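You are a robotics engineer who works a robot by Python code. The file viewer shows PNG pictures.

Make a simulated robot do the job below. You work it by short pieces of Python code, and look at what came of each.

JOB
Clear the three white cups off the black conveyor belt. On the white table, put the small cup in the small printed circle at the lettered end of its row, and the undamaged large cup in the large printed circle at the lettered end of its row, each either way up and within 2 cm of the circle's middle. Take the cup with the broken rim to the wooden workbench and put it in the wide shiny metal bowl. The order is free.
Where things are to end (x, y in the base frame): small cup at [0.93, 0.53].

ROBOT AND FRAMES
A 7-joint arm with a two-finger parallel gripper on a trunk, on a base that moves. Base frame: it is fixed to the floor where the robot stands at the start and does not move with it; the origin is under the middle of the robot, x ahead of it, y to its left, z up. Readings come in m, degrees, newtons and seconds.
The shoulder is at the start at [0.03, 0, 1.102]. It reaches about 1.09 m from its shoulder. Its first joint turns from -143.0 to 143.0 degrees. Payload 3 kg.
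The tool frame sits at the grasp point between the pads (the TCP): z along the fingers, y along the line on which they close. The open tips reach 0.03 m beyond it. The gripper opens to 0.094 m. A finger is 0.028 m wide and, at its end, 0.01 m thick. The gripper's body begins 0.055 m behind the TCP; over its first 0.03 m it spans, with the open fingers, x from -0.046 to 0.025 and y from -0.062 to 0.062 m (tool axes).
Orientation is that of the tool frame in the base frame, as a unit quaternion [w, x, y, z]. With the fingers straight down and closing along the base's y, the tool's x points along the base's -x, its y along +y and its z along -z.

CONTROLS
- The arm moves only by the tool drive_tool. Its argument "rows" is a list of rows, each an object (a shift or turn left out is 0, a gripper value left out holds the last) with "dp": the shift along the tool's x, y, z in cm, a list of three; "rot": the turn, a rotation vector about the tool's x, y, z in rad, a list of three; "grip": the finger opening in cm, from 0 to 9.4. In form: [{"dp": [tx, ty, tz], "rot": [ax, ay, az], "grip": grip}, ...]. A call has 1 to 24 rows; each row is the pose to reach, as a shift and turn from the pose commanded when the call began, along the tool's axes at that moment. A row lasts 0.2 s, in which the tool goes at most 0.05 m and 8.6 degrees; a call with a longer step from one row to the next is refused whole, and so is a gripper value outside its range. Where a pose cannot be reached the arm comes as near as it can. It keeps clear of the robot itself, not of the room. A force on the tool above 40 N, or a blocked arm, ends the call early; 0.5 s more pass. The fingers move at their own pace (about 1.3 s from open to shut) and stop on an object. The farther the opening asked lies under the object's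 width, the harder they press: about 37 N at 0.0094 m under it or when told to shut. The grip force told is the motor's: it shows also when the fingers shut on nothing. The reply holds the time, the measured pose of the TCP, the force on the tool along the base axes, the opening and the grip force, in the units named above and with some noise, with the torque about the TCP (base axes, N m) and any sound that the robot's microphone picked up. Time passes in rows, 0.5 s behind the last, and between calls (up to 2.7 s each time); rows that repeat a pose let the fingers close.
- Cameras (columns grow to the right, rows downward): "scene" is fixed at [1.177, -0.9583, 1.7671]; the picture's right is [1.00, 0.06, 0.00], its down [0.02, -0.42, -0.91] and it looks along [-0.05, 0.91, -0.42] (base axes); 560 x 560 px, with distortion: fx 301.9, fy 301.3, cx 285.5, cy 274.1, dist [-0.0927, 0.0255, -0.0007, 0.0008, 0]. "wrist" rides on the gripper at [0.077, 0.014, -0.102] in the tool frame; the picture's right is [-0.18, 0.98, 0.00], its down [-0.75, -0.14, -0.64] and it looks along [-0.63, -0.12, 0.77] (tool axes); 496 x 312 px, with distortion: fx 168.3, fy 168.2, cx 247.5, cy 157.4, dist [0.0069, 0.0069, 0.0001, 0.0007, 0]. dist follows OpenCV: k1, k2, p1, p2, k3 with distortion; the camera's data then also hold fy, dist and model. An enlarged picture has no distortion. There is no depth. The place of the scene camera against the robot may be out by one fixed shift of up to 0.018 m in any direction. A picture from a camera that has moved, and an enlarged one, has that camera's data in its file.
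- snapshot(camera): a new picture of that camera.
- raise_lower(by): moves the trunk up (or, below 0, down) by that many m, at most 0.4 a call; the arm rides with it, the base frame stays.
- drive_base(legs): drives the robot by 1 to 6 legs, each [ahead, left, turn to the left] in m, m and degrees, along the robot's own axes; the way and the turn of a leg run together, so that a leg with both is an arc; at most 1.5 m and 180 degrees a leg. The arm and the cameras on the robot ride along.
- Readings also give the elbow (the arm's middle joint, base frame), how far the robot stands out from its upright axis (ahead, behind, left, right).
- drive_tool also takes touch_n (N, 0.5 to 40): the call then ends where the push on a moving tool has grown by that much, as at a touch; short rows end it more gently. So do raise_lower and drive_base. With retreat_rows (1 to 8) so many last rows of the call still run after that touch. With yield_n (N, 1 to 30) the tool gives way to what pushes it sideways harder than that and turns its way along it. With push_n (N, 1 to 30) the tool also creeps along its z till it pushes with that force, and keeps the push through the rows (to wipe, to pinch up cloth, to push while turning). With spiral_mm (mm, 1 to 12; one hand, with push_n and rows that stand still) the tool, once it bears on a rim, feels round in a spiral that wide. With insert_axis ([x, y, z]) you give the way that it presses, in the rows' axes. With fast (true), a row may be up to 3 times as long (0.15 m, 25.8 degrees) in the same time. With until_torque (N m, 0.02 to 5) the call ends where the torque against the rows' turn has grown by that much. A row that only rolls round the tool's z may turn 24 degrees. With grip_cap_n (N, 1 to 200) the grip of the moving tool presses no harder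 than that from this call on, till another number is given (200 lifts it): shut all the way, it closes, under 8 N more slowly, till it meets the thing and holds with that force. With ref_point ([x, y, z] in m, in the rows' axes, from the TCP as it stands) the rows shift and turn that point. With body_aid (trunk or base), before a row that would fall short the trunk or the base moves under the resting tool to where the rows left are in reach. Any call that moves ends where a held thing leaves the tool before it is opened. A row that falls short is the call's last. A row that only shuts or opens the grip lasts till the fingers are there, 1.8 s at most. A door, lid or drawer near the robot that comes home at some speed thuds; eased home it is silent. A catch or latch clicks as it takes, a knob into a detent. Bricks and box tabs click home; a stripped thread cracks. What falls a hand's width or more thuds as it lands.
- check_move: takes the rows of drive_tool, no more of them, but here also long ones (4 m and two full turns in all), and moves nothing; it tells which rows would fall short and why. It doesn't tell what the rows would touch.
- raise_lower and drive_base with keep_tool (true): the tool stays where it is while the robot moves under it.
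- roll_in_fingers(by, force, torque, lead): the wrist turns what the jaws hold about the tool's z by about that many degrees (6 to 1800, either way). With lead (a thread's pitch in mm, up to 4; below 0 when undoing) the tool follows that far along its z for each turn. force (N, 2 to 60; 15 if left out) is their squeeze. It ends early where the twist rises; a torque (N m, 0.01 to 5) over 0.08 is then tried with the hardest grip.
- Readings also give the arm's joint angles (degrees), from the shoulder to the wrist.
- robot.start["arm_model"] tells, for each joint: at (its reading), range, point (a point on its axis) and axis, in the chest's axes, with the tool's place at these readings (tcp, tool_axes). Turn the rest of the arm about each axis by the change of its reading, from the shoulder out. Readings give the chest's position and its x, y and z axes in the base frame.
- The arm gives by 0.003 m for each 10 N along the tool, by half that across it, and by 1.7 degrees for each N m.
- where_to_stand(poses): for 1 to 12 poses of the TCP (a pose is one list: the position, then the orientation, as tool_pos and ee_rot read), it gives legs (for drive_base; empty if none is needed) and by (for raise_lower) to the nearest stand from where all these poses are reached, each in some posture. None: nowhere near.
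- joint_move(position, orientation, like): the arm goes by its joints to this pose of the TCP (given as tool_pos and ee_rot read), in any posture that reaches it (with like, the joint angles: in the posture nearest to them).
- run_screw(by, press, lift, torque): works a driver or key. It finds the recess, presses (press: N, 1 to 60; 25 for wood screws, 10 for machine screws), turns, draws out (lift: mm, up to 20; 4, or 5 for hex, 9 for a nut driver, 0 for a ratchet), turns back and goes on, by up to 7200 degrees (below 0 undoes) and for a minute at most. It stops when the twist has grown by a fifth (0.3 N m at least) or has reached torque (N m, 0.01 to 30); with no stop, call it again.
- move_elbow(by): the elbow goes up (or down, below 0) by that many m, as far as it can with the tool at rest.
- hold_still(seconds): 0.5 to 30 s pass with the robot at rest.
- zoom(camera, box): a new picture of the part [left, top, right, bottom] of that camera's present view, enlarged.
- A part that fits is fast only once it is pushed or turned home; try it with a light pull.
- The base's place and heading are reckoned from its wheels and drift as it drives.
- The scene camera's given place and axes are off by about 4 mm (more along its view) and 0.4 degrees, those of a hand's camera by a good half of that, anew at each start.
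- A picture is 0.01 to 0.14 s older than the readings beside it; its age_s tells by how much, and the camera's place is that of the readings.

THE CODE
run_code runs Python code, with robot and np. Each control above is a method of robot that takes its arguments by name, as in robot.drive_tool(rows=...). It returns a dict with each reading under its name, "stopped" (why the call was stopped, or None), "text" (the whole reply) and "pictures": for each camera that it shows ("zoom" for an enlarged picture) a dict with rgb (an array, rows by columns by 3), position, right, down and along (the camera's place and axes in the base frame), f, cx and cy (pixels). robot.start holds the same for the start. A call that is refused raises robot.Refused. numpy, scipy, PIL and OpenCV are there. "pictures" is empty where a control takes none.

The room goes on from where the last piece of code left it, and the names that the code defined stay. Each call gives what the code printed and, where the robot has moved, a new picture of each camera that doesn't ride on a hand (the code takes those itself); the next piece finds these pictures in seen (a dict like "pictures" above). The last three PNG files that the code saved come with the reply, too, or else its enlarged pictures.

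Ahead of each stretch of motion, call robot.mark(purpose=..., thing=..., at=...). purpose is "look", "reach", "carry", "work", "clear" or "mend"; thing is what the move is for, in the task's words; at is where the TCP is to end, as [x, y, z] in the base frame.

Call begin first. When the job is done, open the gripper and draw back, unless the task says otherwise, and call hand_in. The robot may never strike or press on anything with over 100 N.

Request:
begin()

```text
The code runs in /workdir/runs/start0.
time_s: 0.0
tool_pos: [0.495, -0.1622, 1.152]
ee_rot: [0.0, 0.0, 1.0, 0.0]
ft_force: [0.2, -0.4, 0.4]
wrist_torque: [0.01, 0.0, 0.04]
width: 0.0942
gripper_force: 0.0
joint angles: [20.3, 9.6, -1.3, 23.9, 2.8, 18.5, -20.7]
elbow: [0.3331, -0.1021, 1.5392]
trunk travel left (down, up): [-0.193, 0.197]
robot x, y, heading: [0.0015, -0.0012, 0.3]
stands out: [0.559, 0.265, 0.241, 0.235]
chest position: [0.0012, -0.0007, 1.1852]
chest axes: [[1.0, 0.0, -0.0021], [0.0, 1.0, 0.0004], [0.0021, -0.0004, 1.0]]
at 0 s; pictures: scene
```

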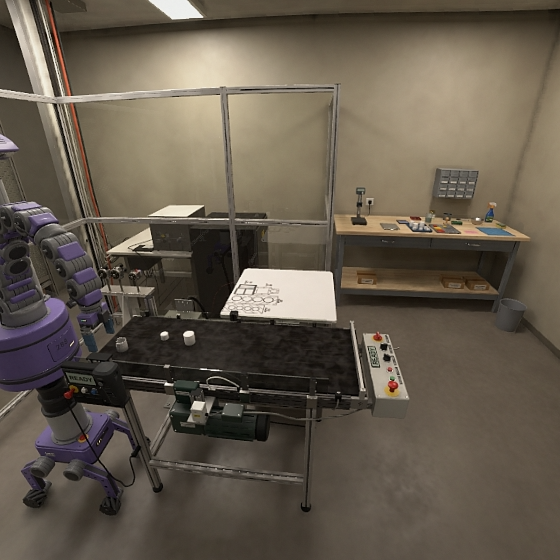

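```python
from PIL import Image
import cv2, json
print(robot.start.keys())
print(robot.start['arm_model'])
for k,v in robot.start['pictures'].items():
    print(k,{a:b for a,b in v.items() if a!='rgb'})
z1=robot.zoom(camera='scene',box=[105,300,205,400])
print({a:b for a,b in z1['pictures']['zoom'].items() if a!='rgb'}, z1['pictures']['zoom']['rgb'].shape)
z2=robot.zoom(camera='scene',box=[210,240,340,370])
z3=robot.zoom(camera='scene',box=[330,140,540,350])
```

```text
dict_keys(['stopped', 'text', 'time_s', 'tool_pos', 'ee_rot', 'ft_force', 'wrist_torque', 'width', 'gripper_force', 'joint angles', 'elbow', 'trunk travel left (down, up)', 'robot x, y, heading', 'stands out', 'chest position', 'chest axes', 'pictures', 'arm_model'])
{'at': [20.34, 9.61, -1.32, 23.89, 2.84, 18.52, -20.68], 'range': [[-141.0, 141.0], [-24.0, 37.0], [-36.0, 36.0], [-17.0, 37.0], [-164.0, 164.0], [-39.0, 39.0], [-172.0, 172.0]], 'point': [[0.0276, 0.0004, -0.0841], [0.0589, -0.0112, 0.1326], [0.1208, -0.0326, 0.2522], [0.3304, -0.1006, 0.357], [0.3831, -0.1204, 0.3186], [0.4893, -0.1604, 0.1655], [0.4896, -0.1604, 0.1055]], 'axis': [[0.0021, -0.0004, -1.0], [1.043, 2.8129, 0.0011], [1.6451, -0.6096, -0.9603], [1.306, 3.7774, -0.1606], [0.7737, -0.2914, -0.5626], [1.059, 2.8069, 0.0023], [0.0035, -0.0005, -1.0]], 'slides': [False, False, False, False, False, False, False], 'tcp': [0.49, -0.1605, -0.0295], 'tool_axes': [[-1.0, -0.0001, -0.0035], [-0.0001, 1.0, -0.0005], [0.0035, -0.0005, -1.0]]}
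scene {'position': array([ 1.177 , -0.9583,  1.7671]), 'right': array([0.9985, 0.0556, 0.    ]), 'down': array([ 0.0232, -0.4174, -0.9084]), 'along': array([-0.0505,  0.907 , -0.418 ]), 'f': 301.9, 'cx': 285.5, 'cy': 274.1, 'fy': 301.3, 'dist': array([-0.0927,  0.0255, -0.0007,  0.0008,  0.    ]), 'model': 'radial', 'age_s': 0.069}
wrist {'position': array([ 0.4194, -0.1477,  1.2558]), 'right': array([ 1.851e-01,  9.827e-01, -6.000e-04]), 'down': array([ 0.7541, -0.1417,  0.6412]), 'along': array([ 0.63  , -0.1192, -0.7674]), 'f': 168.3, 'cx': 247.5, 'cy': 157.4, 'fy': 168.2, 'dist': array([0.0069, 0.0069, 0.0001, 0.0007, 0.    ]), 'model': 'radial', 'age_s': 0.045}
{'position': array([ 1.177 , -0.9583,  1.7671]), 'right': array([0.9985, 0.0556, 0.    ]), 'down': array([ 0.0232, -0.4174, -0.9084]), 'along': array([-0.0505,  0.907 , -0.418 ]), 'f': 1559.2, 'cx': 978.9, 'cy': -129.9, 'age_s': 0.069} (560, 560, 3)
at 0 s; pictures: 002_zoom.png, 003_zoom.png, 004_zoom.png
```

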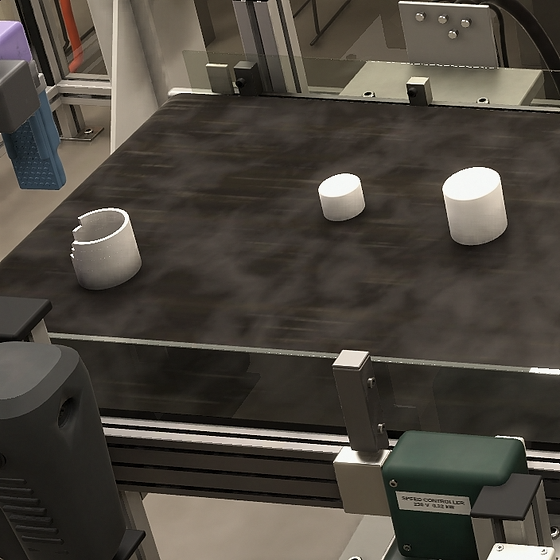

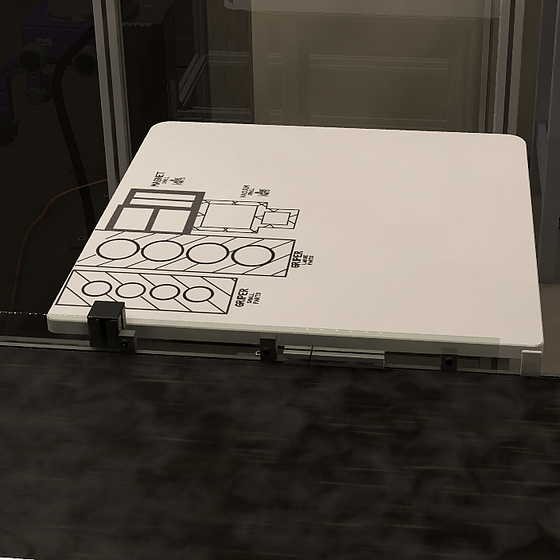

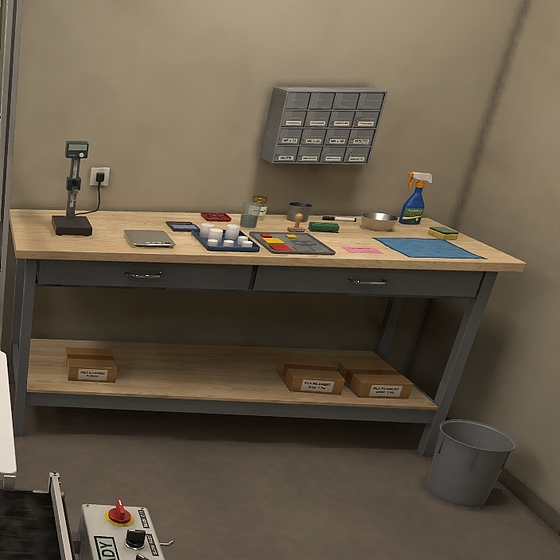

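```python
def save(p,name,scale=1):
    im=Image.fromarray(np.asarray(p['rgb']).astype(np.uint8))
    if scale!=1: im=im.resize((int(im.width*scale),int(im.height*scale)),Image.LANCZOS)
    im.save(name)
w0=robot.snapshot(camera='wrist')['pictures']['wrist']
save(w0,'w0.png',2)
s0=robot.snapshot(camera='scene')['pictures']['scene']
save(s0,'s0.png',2)
z4=robot.zoom(camera='scene',box=[410,180,520,260])['pictures']['zoom']
save(z4,'z4.png',2)
```

```text
at 0 s; pictures: w0.png, s0.png, z4.png
```

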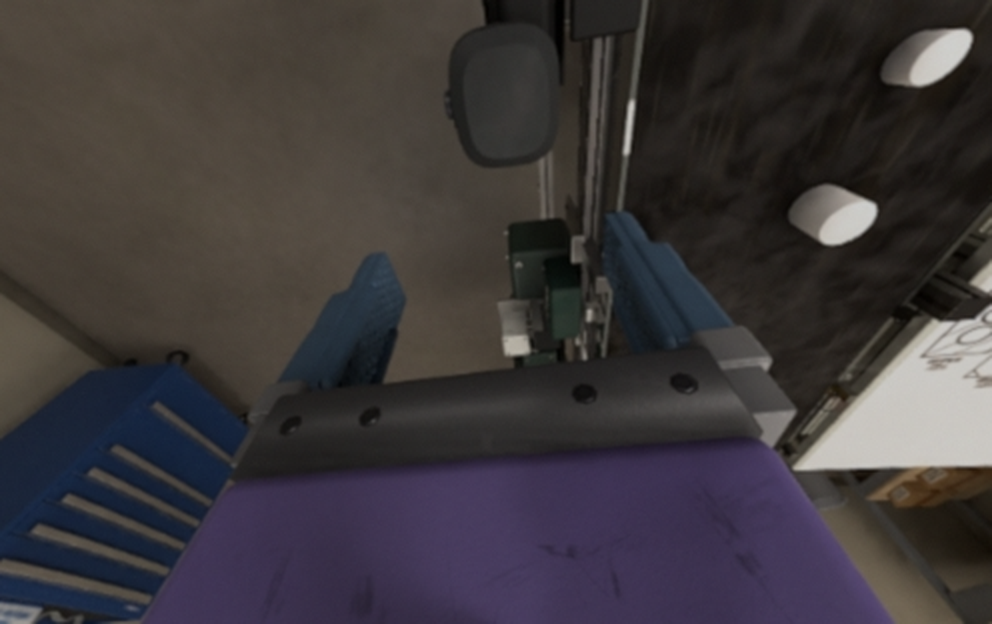

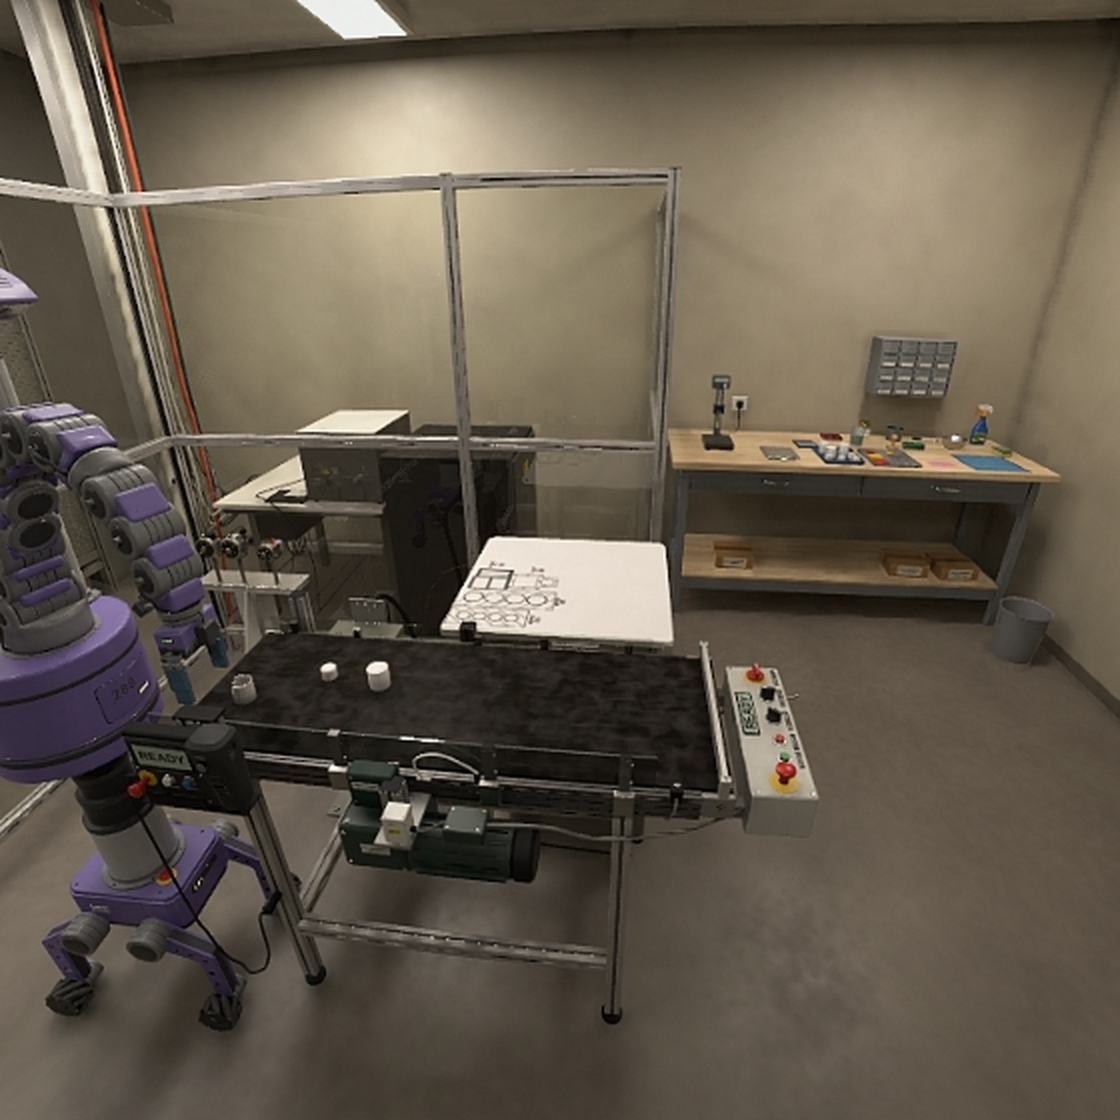

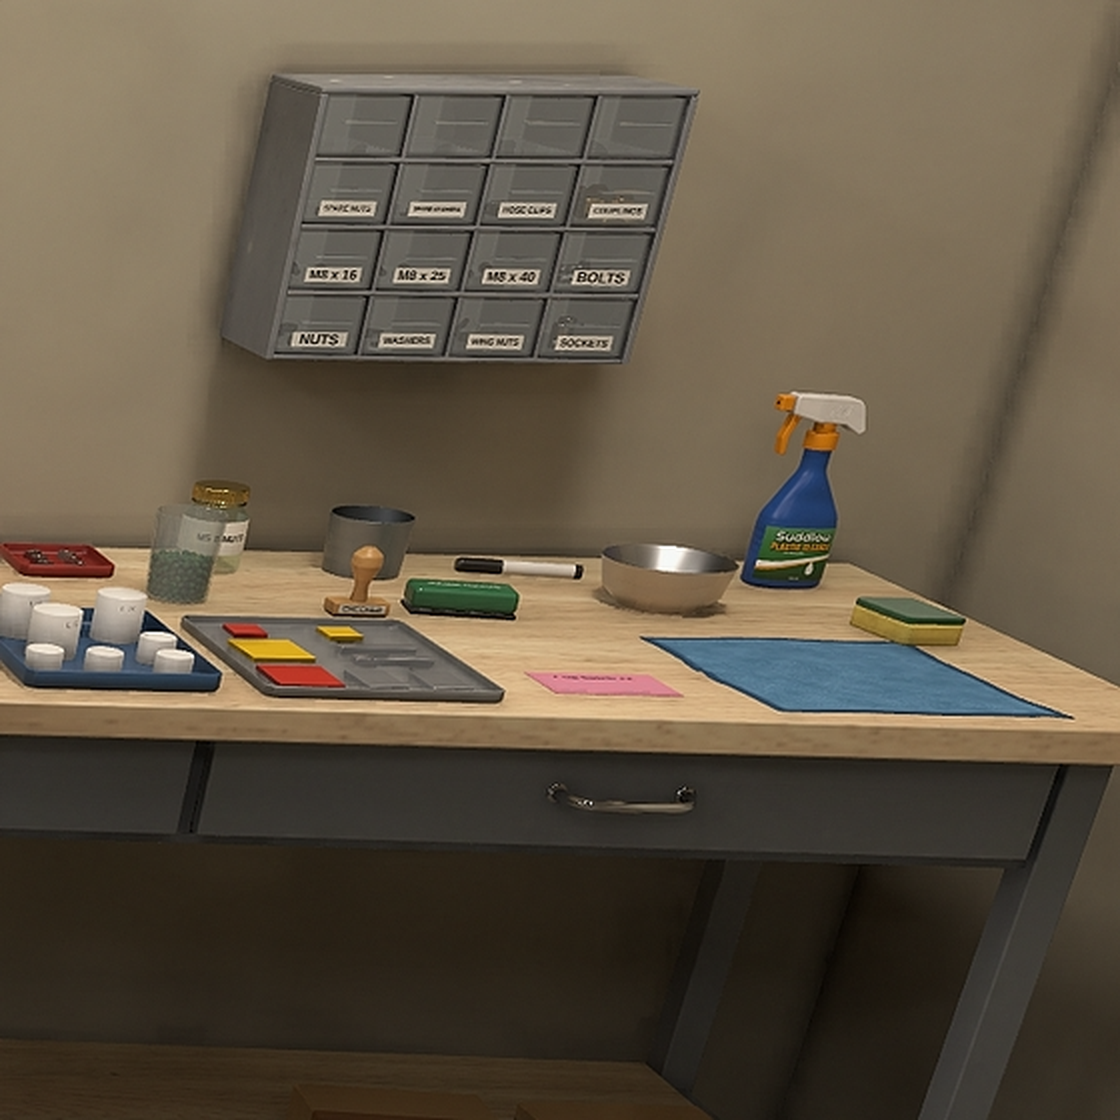

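```python
from scipy.spatial.transform import Rotation as Rot
from scipy.optimize import least_squares
np.set_printoptions(precision=4,suppress=True)
def K_of(p): return np.array([[p['f'],0,p['cx']],[0,p.get('fy',p['f']),p['cy']],[0,0,1.]])
def R_of(p):
    M=np.array([p['right'],p['down'],p['along']],float)
    u,s,vt=np.linalg.svd(M); return u@vt
def ray(p,u,v):
    d=p.get('dist',None)
    pt=cv2.undistortPoints(np.array([[[u,v]]],float),K_of(p),None if d is None else np.array(d,float))[0,0]
    r=R_of(p).T@np.array([pt[0],pt[1],1.]); return np.array(p['position'],float), r/np.linalg.norm(r)
def atz(p,u,v,z):
    o,r=ray(p,u,v); return o+r*(z-o[2])/r[2]
def proj(p,X):
    X=np.atleast_2d(np.array(X,float)); c=(X-np.array(p['position']))@R_of(p).T
    d=p.get('dist',None)
    uv,_=cv2.projectPoints(c,np.zeros(3),np.zeros(3),K_of(p),None if d is None else np.array(d,float))
    return uv[:,0]
def tri(rs):
    A=np.zeros((3,3));b=np.zeros(3)
    for o,r in rs:
        P=np.eye(3)-np.outer(r,r);A+=P;b+=P@o
    X=np.linalg.solve(A,b)
    return X,[np.linalg.norm(np.cross(X-o,r)) for o,r in rs]
def zoom(cam,box,name=None,scale=1):
    p=robot.zoom(camera=cam,box=box)['pictures']['zoom']
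    if name: save(p,name,scale)
    return p
zw=zoom('wrist',[376,5,496,125],'zw.png',2)
zs=zoom('scene',[108,295,201,388],'zs.png',2)
zt=zoom('scene',[210,255,303,348],'zt.png',2)
print(zw['rgb'].shape)
```

```text
(312, 496, 3)
at 0 s; pictures: zw.png, zs.png, zt.png
```

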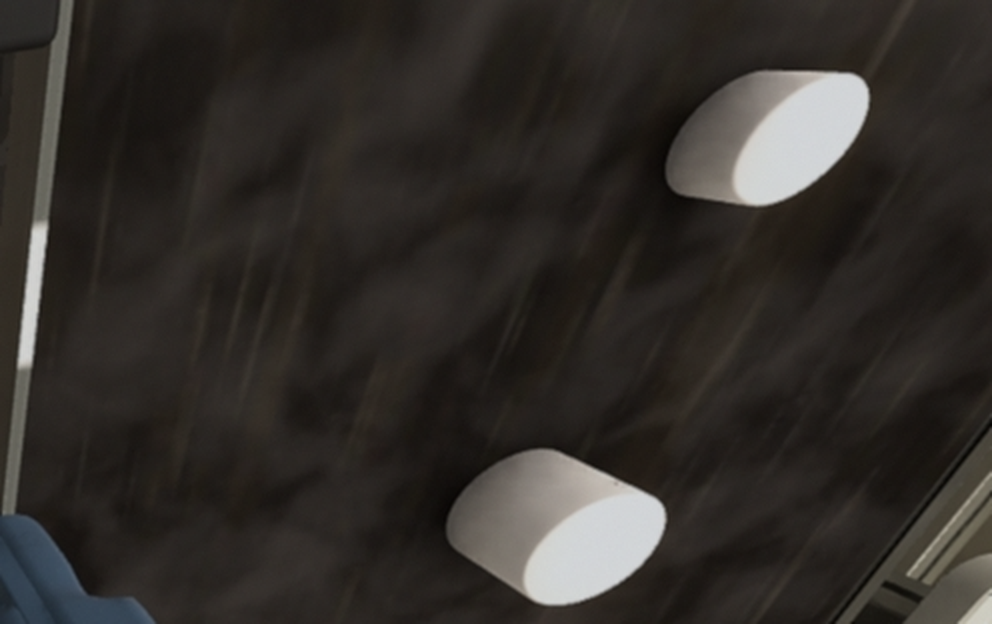

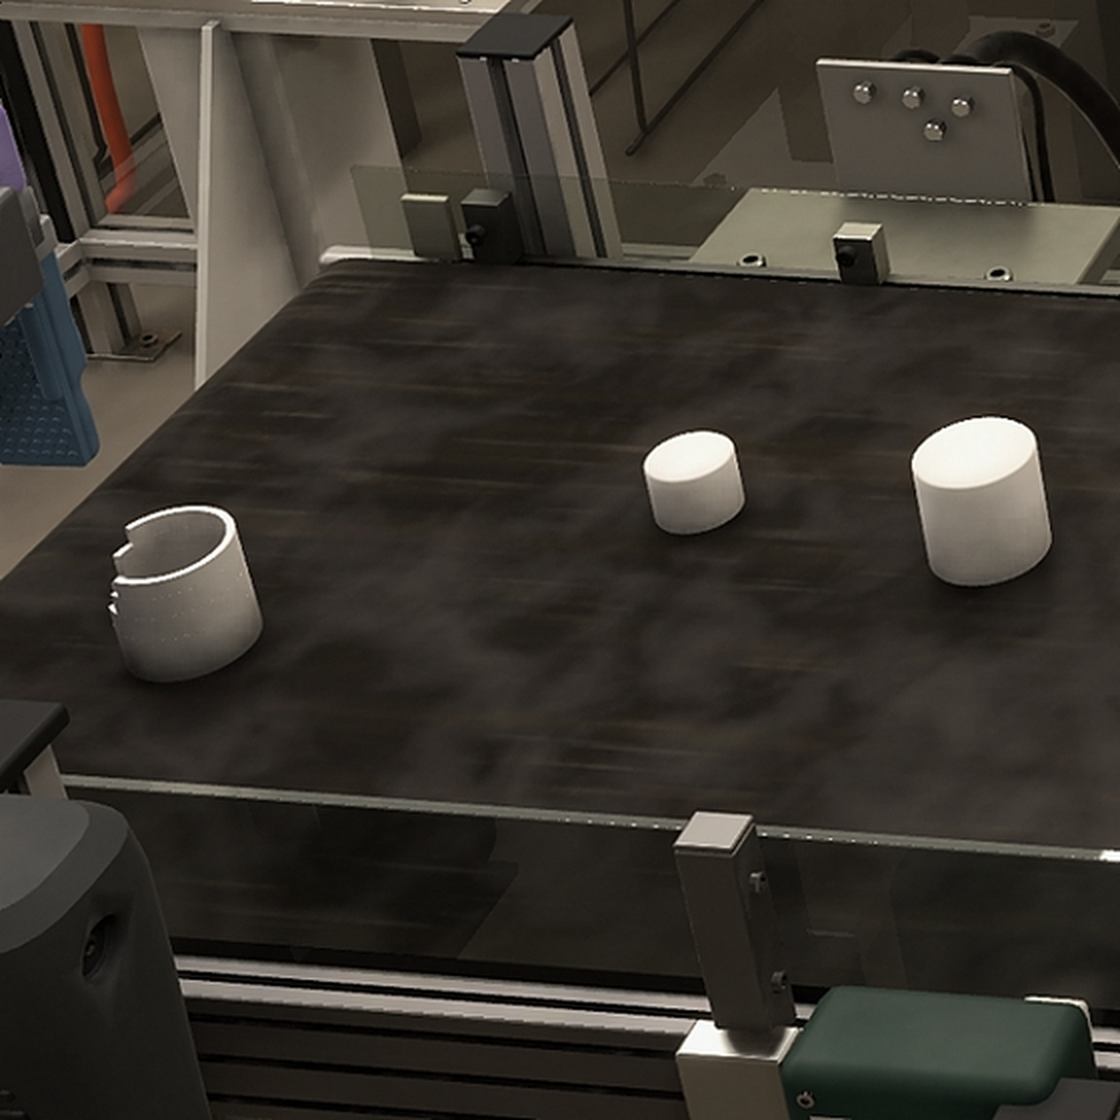

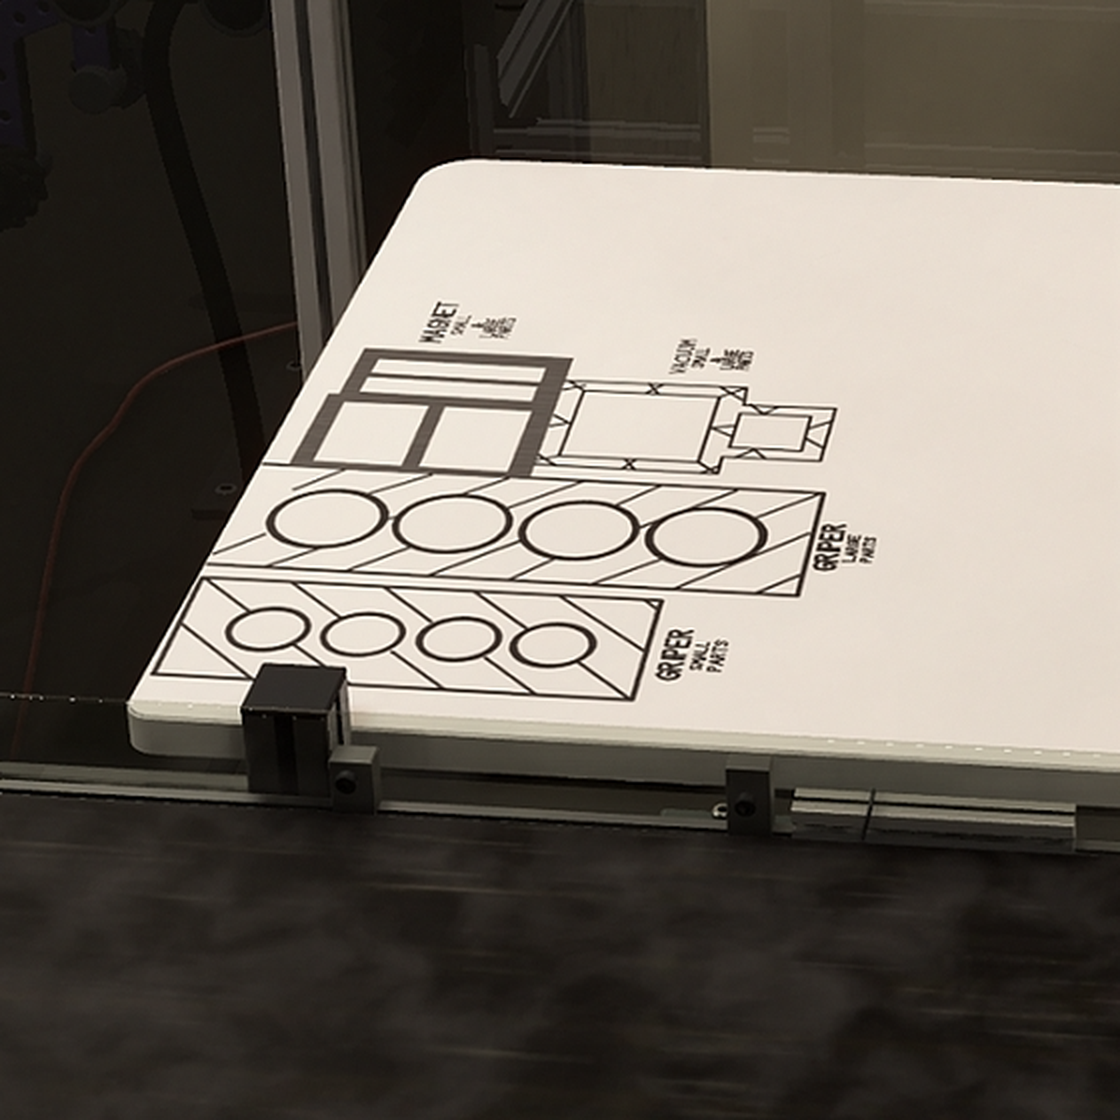

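```python
def h(u,v,s=2): return ((u+.5)/s-.5,(v+.5)/s-.5)
print('small top',tri([ray(zw,*h(801,139)),ray(zs,*h(689,456))]))
print('large top',tri([ray(zw,*h(595,547)),ray(zs,*h(974,452))]))
for z in [0.8,0.82,0.85,0.87,0.9,0.92]:
    print(z,atz(zt,*h(554,645),z),atz(zt,*h(706,537),z))
zw2=zoom('wrist',[396,110,496,250],'zw2.png',2)
zw3=zoom('wrist',[446,140,496,200],'zw3.png',2)
```

```text
small top (array([0.5115, 0.2123, 0.8894]), [np.float64(0.0018159800766955497), np.float64(0.0018159800766955367)])
large top (array([0.6463, 0.1943, 0.9087]), [np.float64(0.0006476886131677746), np.float64(0.0006476886131675056)])
0.8 [0.9055 0.6182 0.8   ] [0.9716 0.7341 0.8   ]
0.82 [0.9111 0.5856 0.82  ] [0.9758 0.6991 0.82  ]
0.85 [0.9195 0.5367 0.85  ] [0.9822 0.6466 0.85  ]
0.87 [0.9251 0.5041 0.87  ] [0.9864 0.6116 0.87  ]
0.9 [0.9336 0.4552 0.9   ] [0.9928 0.5591 0.9   ]
0.92 [0.9392 0.4226 0.92  ] [0.9971 0.5241 0.92  ]
at 0 s; pictures: zw2.png, zw3.png
```

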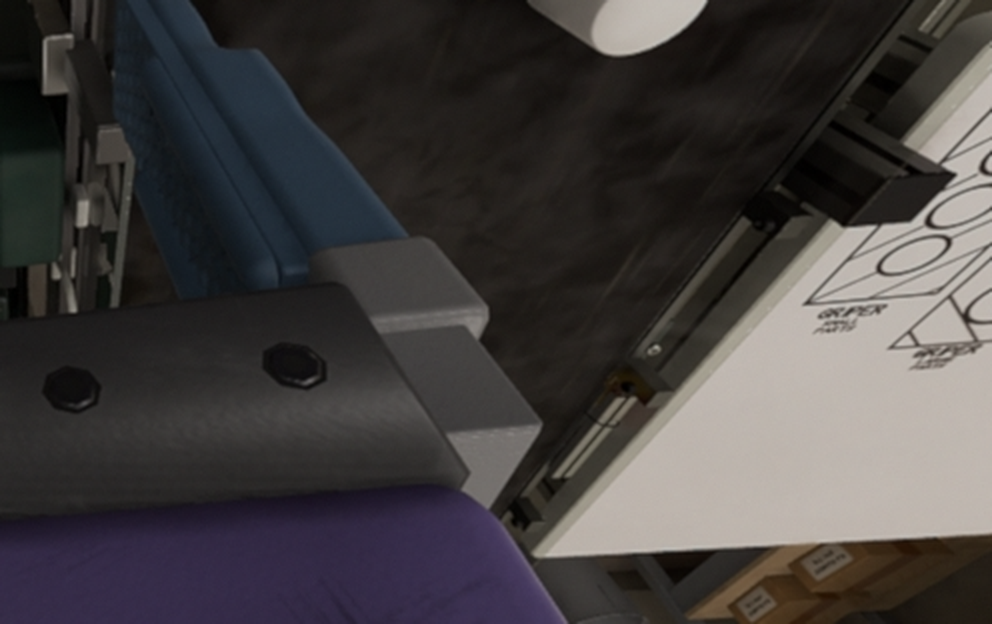

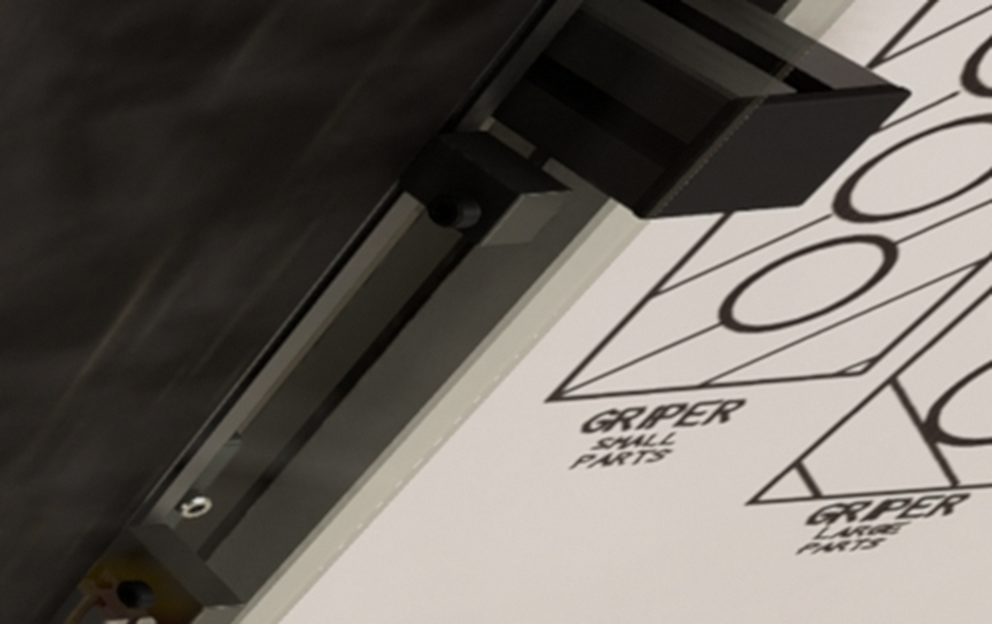

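```python
print('small circle',tri([ray(zw3,*h(808,283)),ray(zt,*h(554,645))]))
print('corner',tri([ray(zw3,*h(550,399)),ray(zt,*h(633,699))]))
print('corner2',tri([ray(zw3,*h(751,502)),ray(zt,*h(799,595))]))
print('post top corner',tri([ray(zw3,*h(645,217)),ray(zt,*h(326,711))]))
print('post top corner',tri([ray(zw3,*h(803,205)),ray(zt,*h(346,667))]))
print('post top corner',tri([ray(zw3,*h(908,90)),ray(zt,*h(264,663))]))
print('post top corner',tri([ray(zw3,*h(745,99)),ray(zt,*h(243,706))]))
def cyl_pts(x,y,z0,z1,r,n=120):
    a=np.linspace(0,2*np.pi,n,endpoint=False)
    c=np.c_[x+r*np.cos(a),y+r*np.sin(a)]
    return np.r_[np.c_[c,np.full(n,z0)],np.c_[c,np.full(n,z1)]]
def contour(p,seed,thr):
    g=cv2.cvtColor(np.asarray(p['rgb']).astype(np.uint8),cv2.COLOR_RGB2GRAY)
    g=cv2.resize(g,None,fx=4,fy=4,interpolation=cv2.INTER_CUBIC)
    m=(g>thr).astype(np.uint8)
    m=cv2.morphologyEx(m,cv2.MORPH_OPEN,np.ones((7,7),np.uint8))
    cs,_=cv2.findContours(m,cv2.RETR_EXTERNAL,cv2.CHAIN_APPROX_NONE)
    for c in cs:
        if cv2.pointPolygonTest(c,(seed[0]*4,seed[1]*4),False)>0:
            c=c[:,0].astype(float); c=(c+.5)/4-.5
            return c[::max(1,len(c)//150)]
def sil_res(p,c,par):
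    uv=proj(p,cyl_pts(*par))
    from scipy.spatial import ConvexHull
    H=ConvexHull(uv); 
    return (c@H.equations[:,:2].T+H.equations[:,2]).max(1)
def fit(views,par0):
    f=lambda q: np.concatenate([sil_res(p,c,q) for p,c in views])
    r=least_squares(f,par0,loss='soft_l1',x_scale=0.01)
    return r.x, np.sqrt(np.mean(r.fun**2))
cS=[(zw,contour(zw,h(801,139),62)),(zs,contour(zs,h(689,456),85))]
cL=[(zw,contour(zw,h(595,547),62)),(zs,contour(zs,h(974,452),85))]
print(fit(cS,[.5115,.2123,.86,.889,.018]))
print(fit(cL,[.6463,.1943,.86,.909,.025]))
```

```text
small circle (array([0.9228, 0.5168, 0.86  ]), [np.float64(0.0018861626000302968), np.float64(0.0018861626000303004)])
corner (array([0.9668, 0.4711, 0.8595]), [np.float64(0.0020892897558051206), np.float64(0.002089289755805135)])
corner2 (array([1.0369, 0.5687, 0.86  ]), [np.float64(0.0027518546592017494), np.float64(0.0027518546592014714)])
post top corner (array([0.8395, 0.3947, 0.8974]), [np.float64(0.001515255727412628), np.float64(0.00151525572741251)])
post top corner (array([0.8412, 0.4314, 0.8982]), [np.float64(0.001250137733311764), np.float64(0.0012501377333113902)])
post top corner (array([0.8031, 0.4324, 0.898 ]), [np.float64(0.0015742086204004178), np.float64(0.0015742086204006552)])
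post top corner (array([0.8011, 0.3976, 0.8963]), [np.float64(0.002024802197736421), np.float64(0.0020248021977364423)])
(array([0.512 , 0.2115, 0.8666, 0.8917, 0.0182]), np.float64(1.6811472698133982))
(array([0.6469, 0.1927, 0.8631, 0.9104, 0.0253]), np.float64(0.7859284096371515))
at 0 s; pictures: none, as the robot has not moved
```

```python
za=zoom('scene',[0,330,200,530],'za.png',2)
zb=zoom('scene',[140,330,340,530],'zb.png',2)
zc=zoom('scene',[0,170,200,370],'zc.png',2)
cB=[(zs,contour(zs,h(200,610),70))]
f=lambda q: sil_res(zs,cB[0][1],[q[0],q[1],.863,.910,.0253])
r=least_squares(f,[.35,.1],loss='cauchy',x_scale=.01);print(r.x)
print(atz(zs,*h(172,546),.910))
def q_down(yaw=0,tilt=0):
    # yaw about base z; tilt: fingers lean outward (toward yaw direction)
    R=Rot.from_euler('z',yaw,degrees=True)*Rot.from_euler('y',-tilt,degrees=True)*Rot.from_quat([0,1,0,0])
    return R
def wq(R):
    q=R.as_quat(); return [float(q[3]),float(q[0]),float(q[1]),float(q[2])]
for name,P in [('small',[.512,.212,.89]),('large',[.647,.193,.9]),('broken',[.34,.11,.9]),('sc',[.93,.53,.89]),('lc',[.99,.64,.9])]:
    for yaw in [0,30,90]:
        r=robot.where_to_stand(poses=[P+wq(q_down(yaw))])
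        print(name,yaw,r['text'])
```

```text
[0.3397 0.1127]
[0.3435 0.1106 0.91  ]
small 0 legs: []
by: 0.0
small 30 legs: []
by: 0.0
small 90 legs: []
by: 0.0
large 0 legs: []
by: 0.0
large 30 legs: []
by: 0.0
large 90 legs: []
by: 0.0
broken 0 legs: []
by: 0.0
broken 30 legs: []
by: 0.0
broken 90 legs: []
by: 0.0
sc 0 legs: None
by: None
sc 30 legs: None
by: None
sc 90 legs: None
by: None
lc 0 legs: None
by: None
lc 30 legs: None
by: None
lc 90 legs: None
by: None
at 0 s; pictures: scene, za.png, zb.png, zc.png
```

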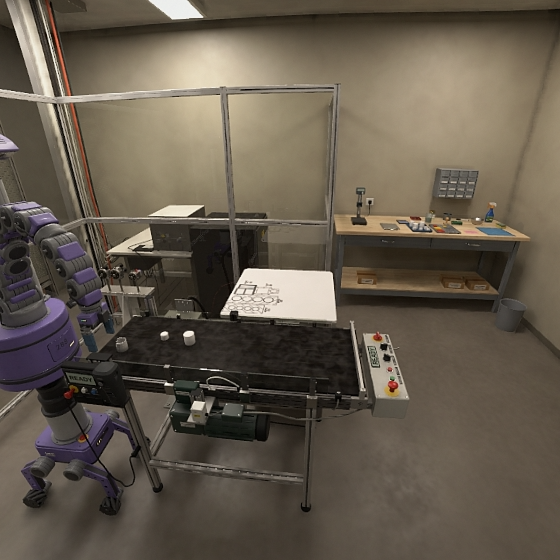

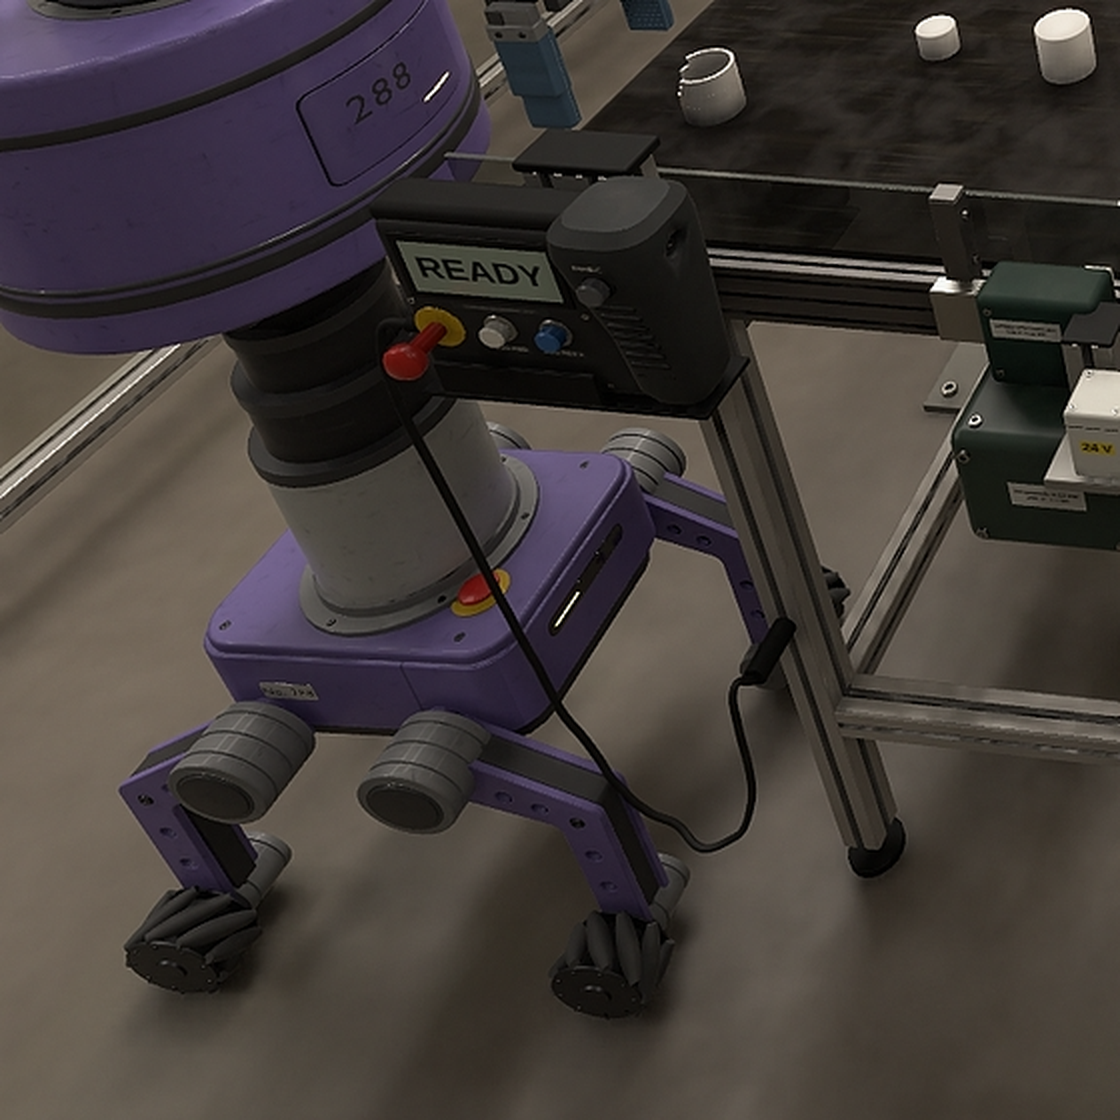

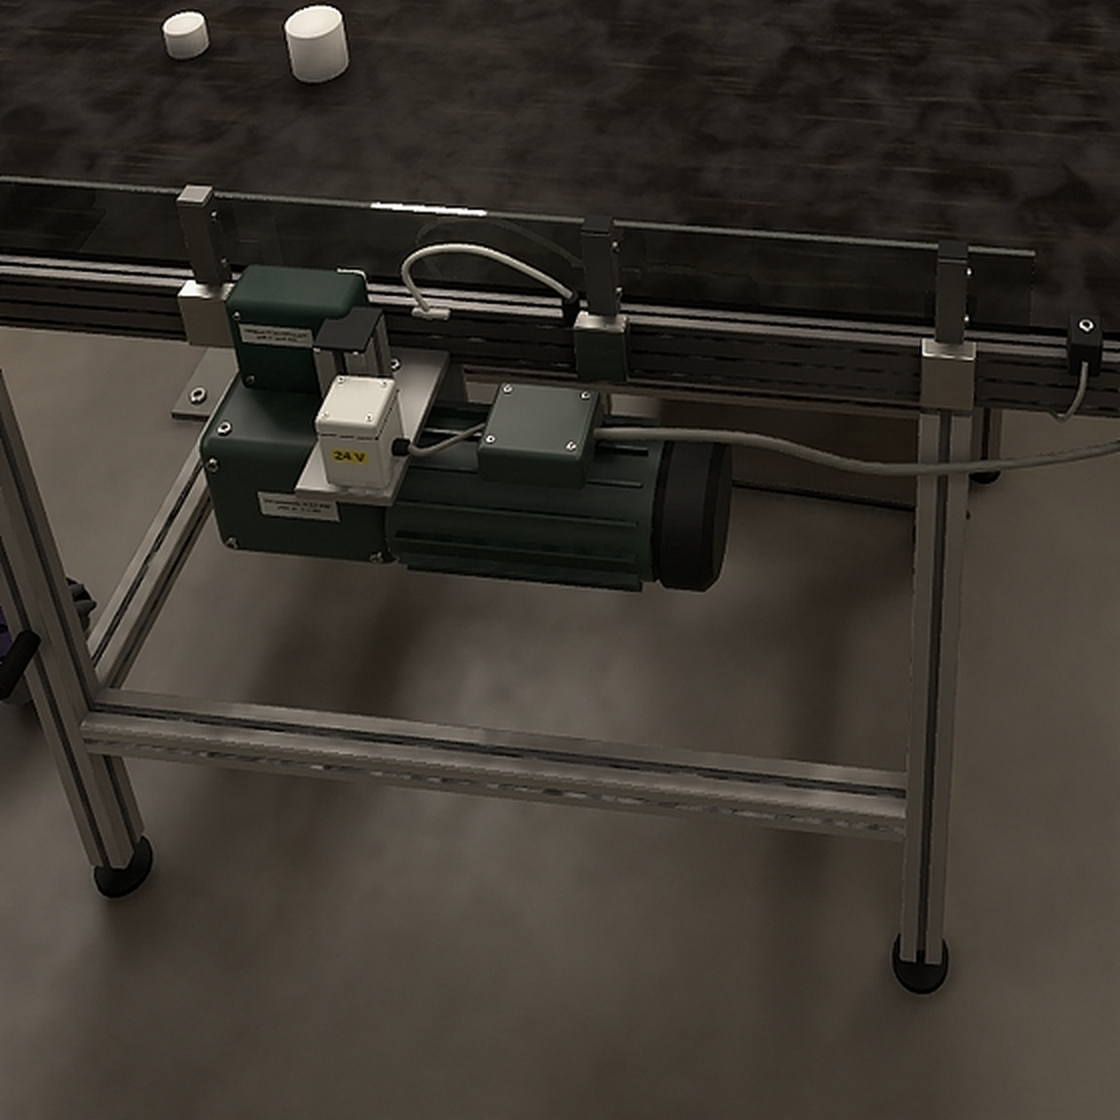

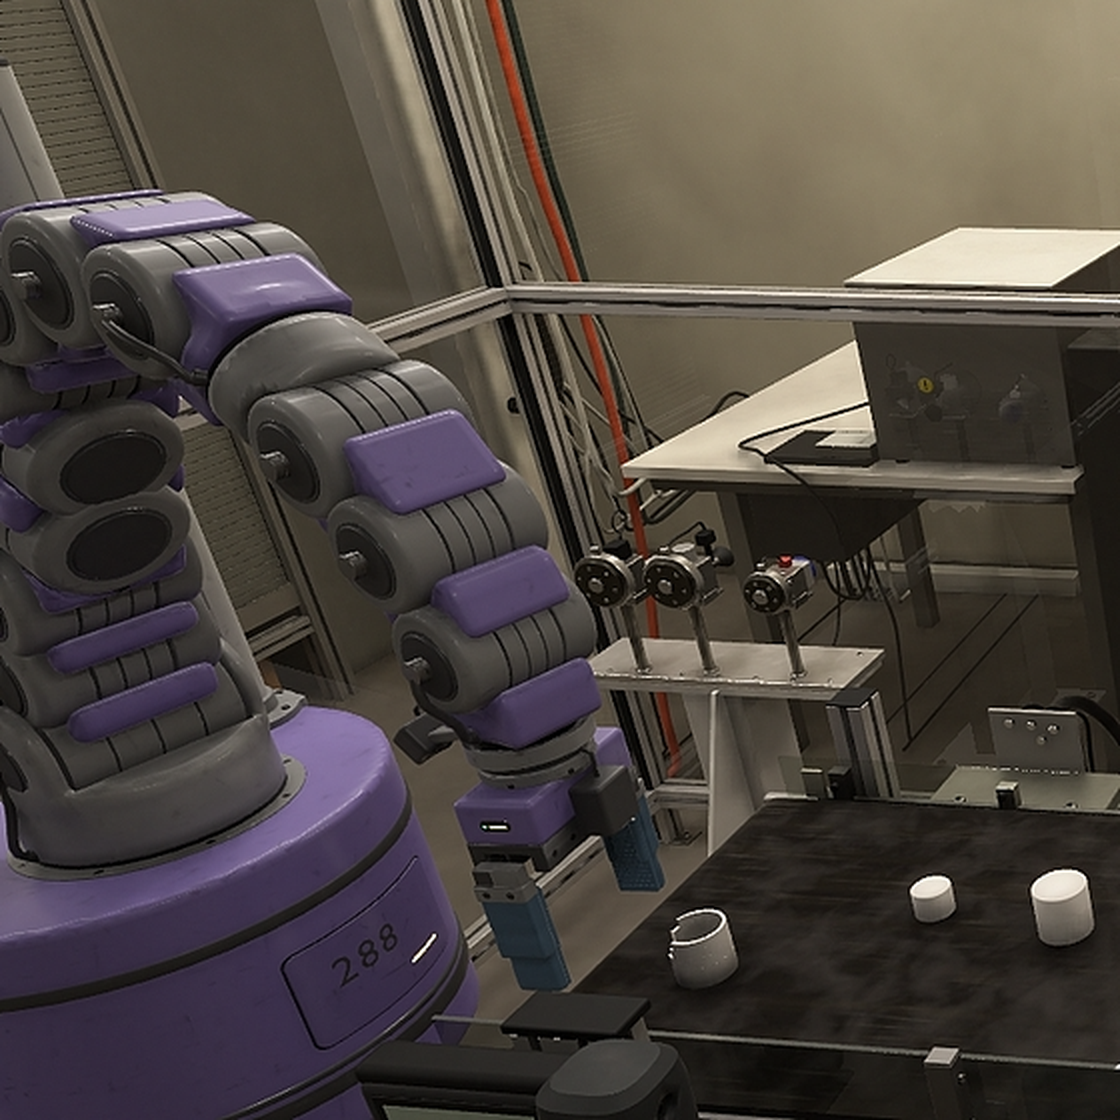

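```python
import time
for name,P in [('sc',[.93,.53,.89]),('lc',[.99,.64,.9])]:
    for yaw in [30,90,180]:
        for tilt in [0,15,30,45,60]:
            t=time.time()
            r=robot.where_to_stand(poses=[P+wq(q_down(yaw,tilt))])
            print(name,yaw,tilt,r['legs'],r['by'],round(time.time()-t,1))
print('leg SW',atz(zb,*h(122,870),0.01),'leg SE',atz(zb,*h(920,968),0.01), 'leg NE',atz(zb,*h(985,470),0.01))
for n,uv,z in [('tableNW',(490,537),.86),('tableNE',(667,543),.86),('tableSE',(674,641),.86),('tableSW',(440,630),.86),
 ('panel SE',(818,798),.86),('panel NE',(778,668),.86),('belt NW',(268,633),.86),('belt SE',(716,785),.86),('bench leg R',(990,624),0),('bench leg L',(676,606),0),('bin',(1012,652),0),('wall-floor',(1119,705),0),('wall-floor2',(1060,645),0)]:
    print(n,atz(s0,*h(*uv),z))
```

```text
sc 30 0 None None 0.4
sc 30 15 None None 0.5
sc 30 30 None None 0.5
sc 30 45 None None 0.7
sc 30 60 None None 0.7
sc 90 0 None None 0.4
sc 90 15 None None 0.4
sc 90 30 None None 0.4
sc 90 45 [[0.975, -0.375, 0.0], [0.0, 0.0, 90.0]] 0.0 0.5
sc 90 60 [[0.975, -0.375, 0.0], [0.0, 0.0, 90.0]] 0.0 0.5
sc 180 0 None None 0.4
sc 180 15 None None 0.5
sc 180 30 None None 0.4
sc 180 45 None None 0.4
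sc 180 60 None None 0.4
lc 30 0 None None 0.4
lc 30 15 None None 0.4
lc 30 30 None None 0.4
lc 30 45 [[0.225, 0.975, 0.0], [0.0, 0.0, -60.0]] -0.1 0.5
lc 30 60 [[0.225, 0.975, 0.0], [0.0, 0.0, -60.0]] -0.1 0.7
lc 90 0 None None 0.5
lc 90 15 None None 0.4
lc 90 30 None None 0.4
lc 90 45 None None 0.4
lc 90 60 None None 0.4
lc 180 0 None None 0.4
lc 180 15 None None 0.4
lc 180 30 None None 0.4
lc 180 45 None None 0.4
lc 180 60 None None 0.4
leg SW [ 0.4077 -0.0549  0.01  ] leg SE [ 1.2351 -0.0967  0.01  ] leg NE [1.3255 0.4769 0.01  ]
tableNW [0.7556 1.098  0.86  ]
tableNE [1.4152 1.0794 0.86  ]
tableSE [1.3775 0.4274 0.86  ]
tableSW [0.7309 0.4458 0.86  ]
panel SE [ 1.604  -0.1113  0.86  ]
panel NE [1.6307 0.3142 0.86  ]
belt NW [0.2471 0.3947 0.86  ]
belt SE [ 1.4118 -0.0835  0.86  ]
bench leg R [3.3961 1.9798 0.    ]
bench leg L [1.6149 2.1115 0.    ]
bin [3.3552 1.6973 0.    ]
wall-floor [3.6129 1.2653 0.    ]
wall-floor2 [3.6703 1.7714 0.    ]
at 0 s; pictures: scene
```

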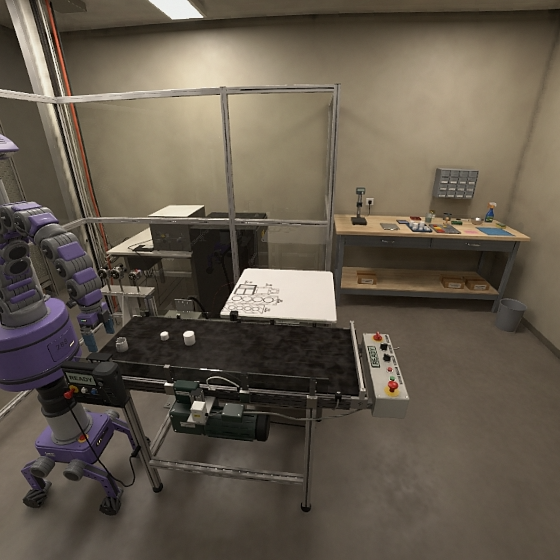

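```python
AM=robot.start['arm_model']
q0=np.array(AM['at']);PT=np.array(AM['point']);AX=np.array(AM['axis']);RG=np.array(AM['range'])
def fk(q,allp=False):
    R=np.eye(3);t=np.zeros(3);pts=[]
    for i in range(7):
        Ri=Rot.from_rotvec(AX[i]*np.radians(q[i]-q0[i])).as_matrix()
        pts.append(R@PT[i]+t)
        t=R@(PT[i]-Ri@PT[i])+t; R=R@Ri
    p=R@np.array(AM['tcp'])+t; Rt=R@np.array(AM['tool_axes']).T
    if allp: return p,Rt,np.array(pts)
    return p,Rt
def ik(P,R,base=(0,0,0),cz=1.1852,qi=None):
    Rb=Rot.from_euler('z',base[2],degrees=True)
    Pl=Rb.inv().apply(np.array(P)-np.array([base[0],base[1],cz])); Rl=(Rb.inv()*R).as_matrix()
    qi=q0 if qi is None else np.clip(qi,RG[:,0]+.01,RG[:,1]-.01)
    def f(q):
        p,Rt=fk(q)
        return np.r_[p-Pl,0.3*Rot.from_matrix(Rt@Rl.T).as_rotvec(),1e-5*(q-qi)]
    r=least_squares(f,qi,bounds=(RG[:,0],RG[:,1]),x_scale=10)
    return r.x,np.linalg.norm(r.fun[:6])
for cz in [1.0,1.1,1.185]:
  for z in [0.89,0.97]:
    out=[]
    for tilt in [0,10,20,30,45,60,70]:
        lo,hi=.5,1.2
        for _ in range(8):
            m=(lo+hi)/2
            q,e=ik([m,0,z],q_down(0,tilt),cz=cz)
            if e<1e-3: lo=m
            else: hi=m
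        out.append(round(lo,3))
    print(cz,z,out)
zd=zoom('scene',[85,220,255,340],'zd.png',2)
ze=zoom('scene',[280,220,440,420],'ze.png',2)
```

```text
1.0 0.89 [0.678, 0.713, 0.743, 0.773, 0.809, 0.831, 0.839]
1.0 0.97 [0.68, 0.713, 0.746, 0.779, 0.817, 0.845, 0.855]
1.1 0.89 [0.661, 0.694, 0.727, 0.752, 0.784, 0.798, 0.798]
1.1 0.97 [0.678, 0.711, 0.741, 0.771, 0.806, 0.825, 0.831]
1.185 0.89 [0.634, 0.667, 0.697, 0.721, 0.746, 0.754, 0.746]
1.185 0.97 [0.661, 0.694, 0.724, 0.752, 0.782, 0.795, 0.795]
at 0 s; pictures: zd.png, ze.png
```

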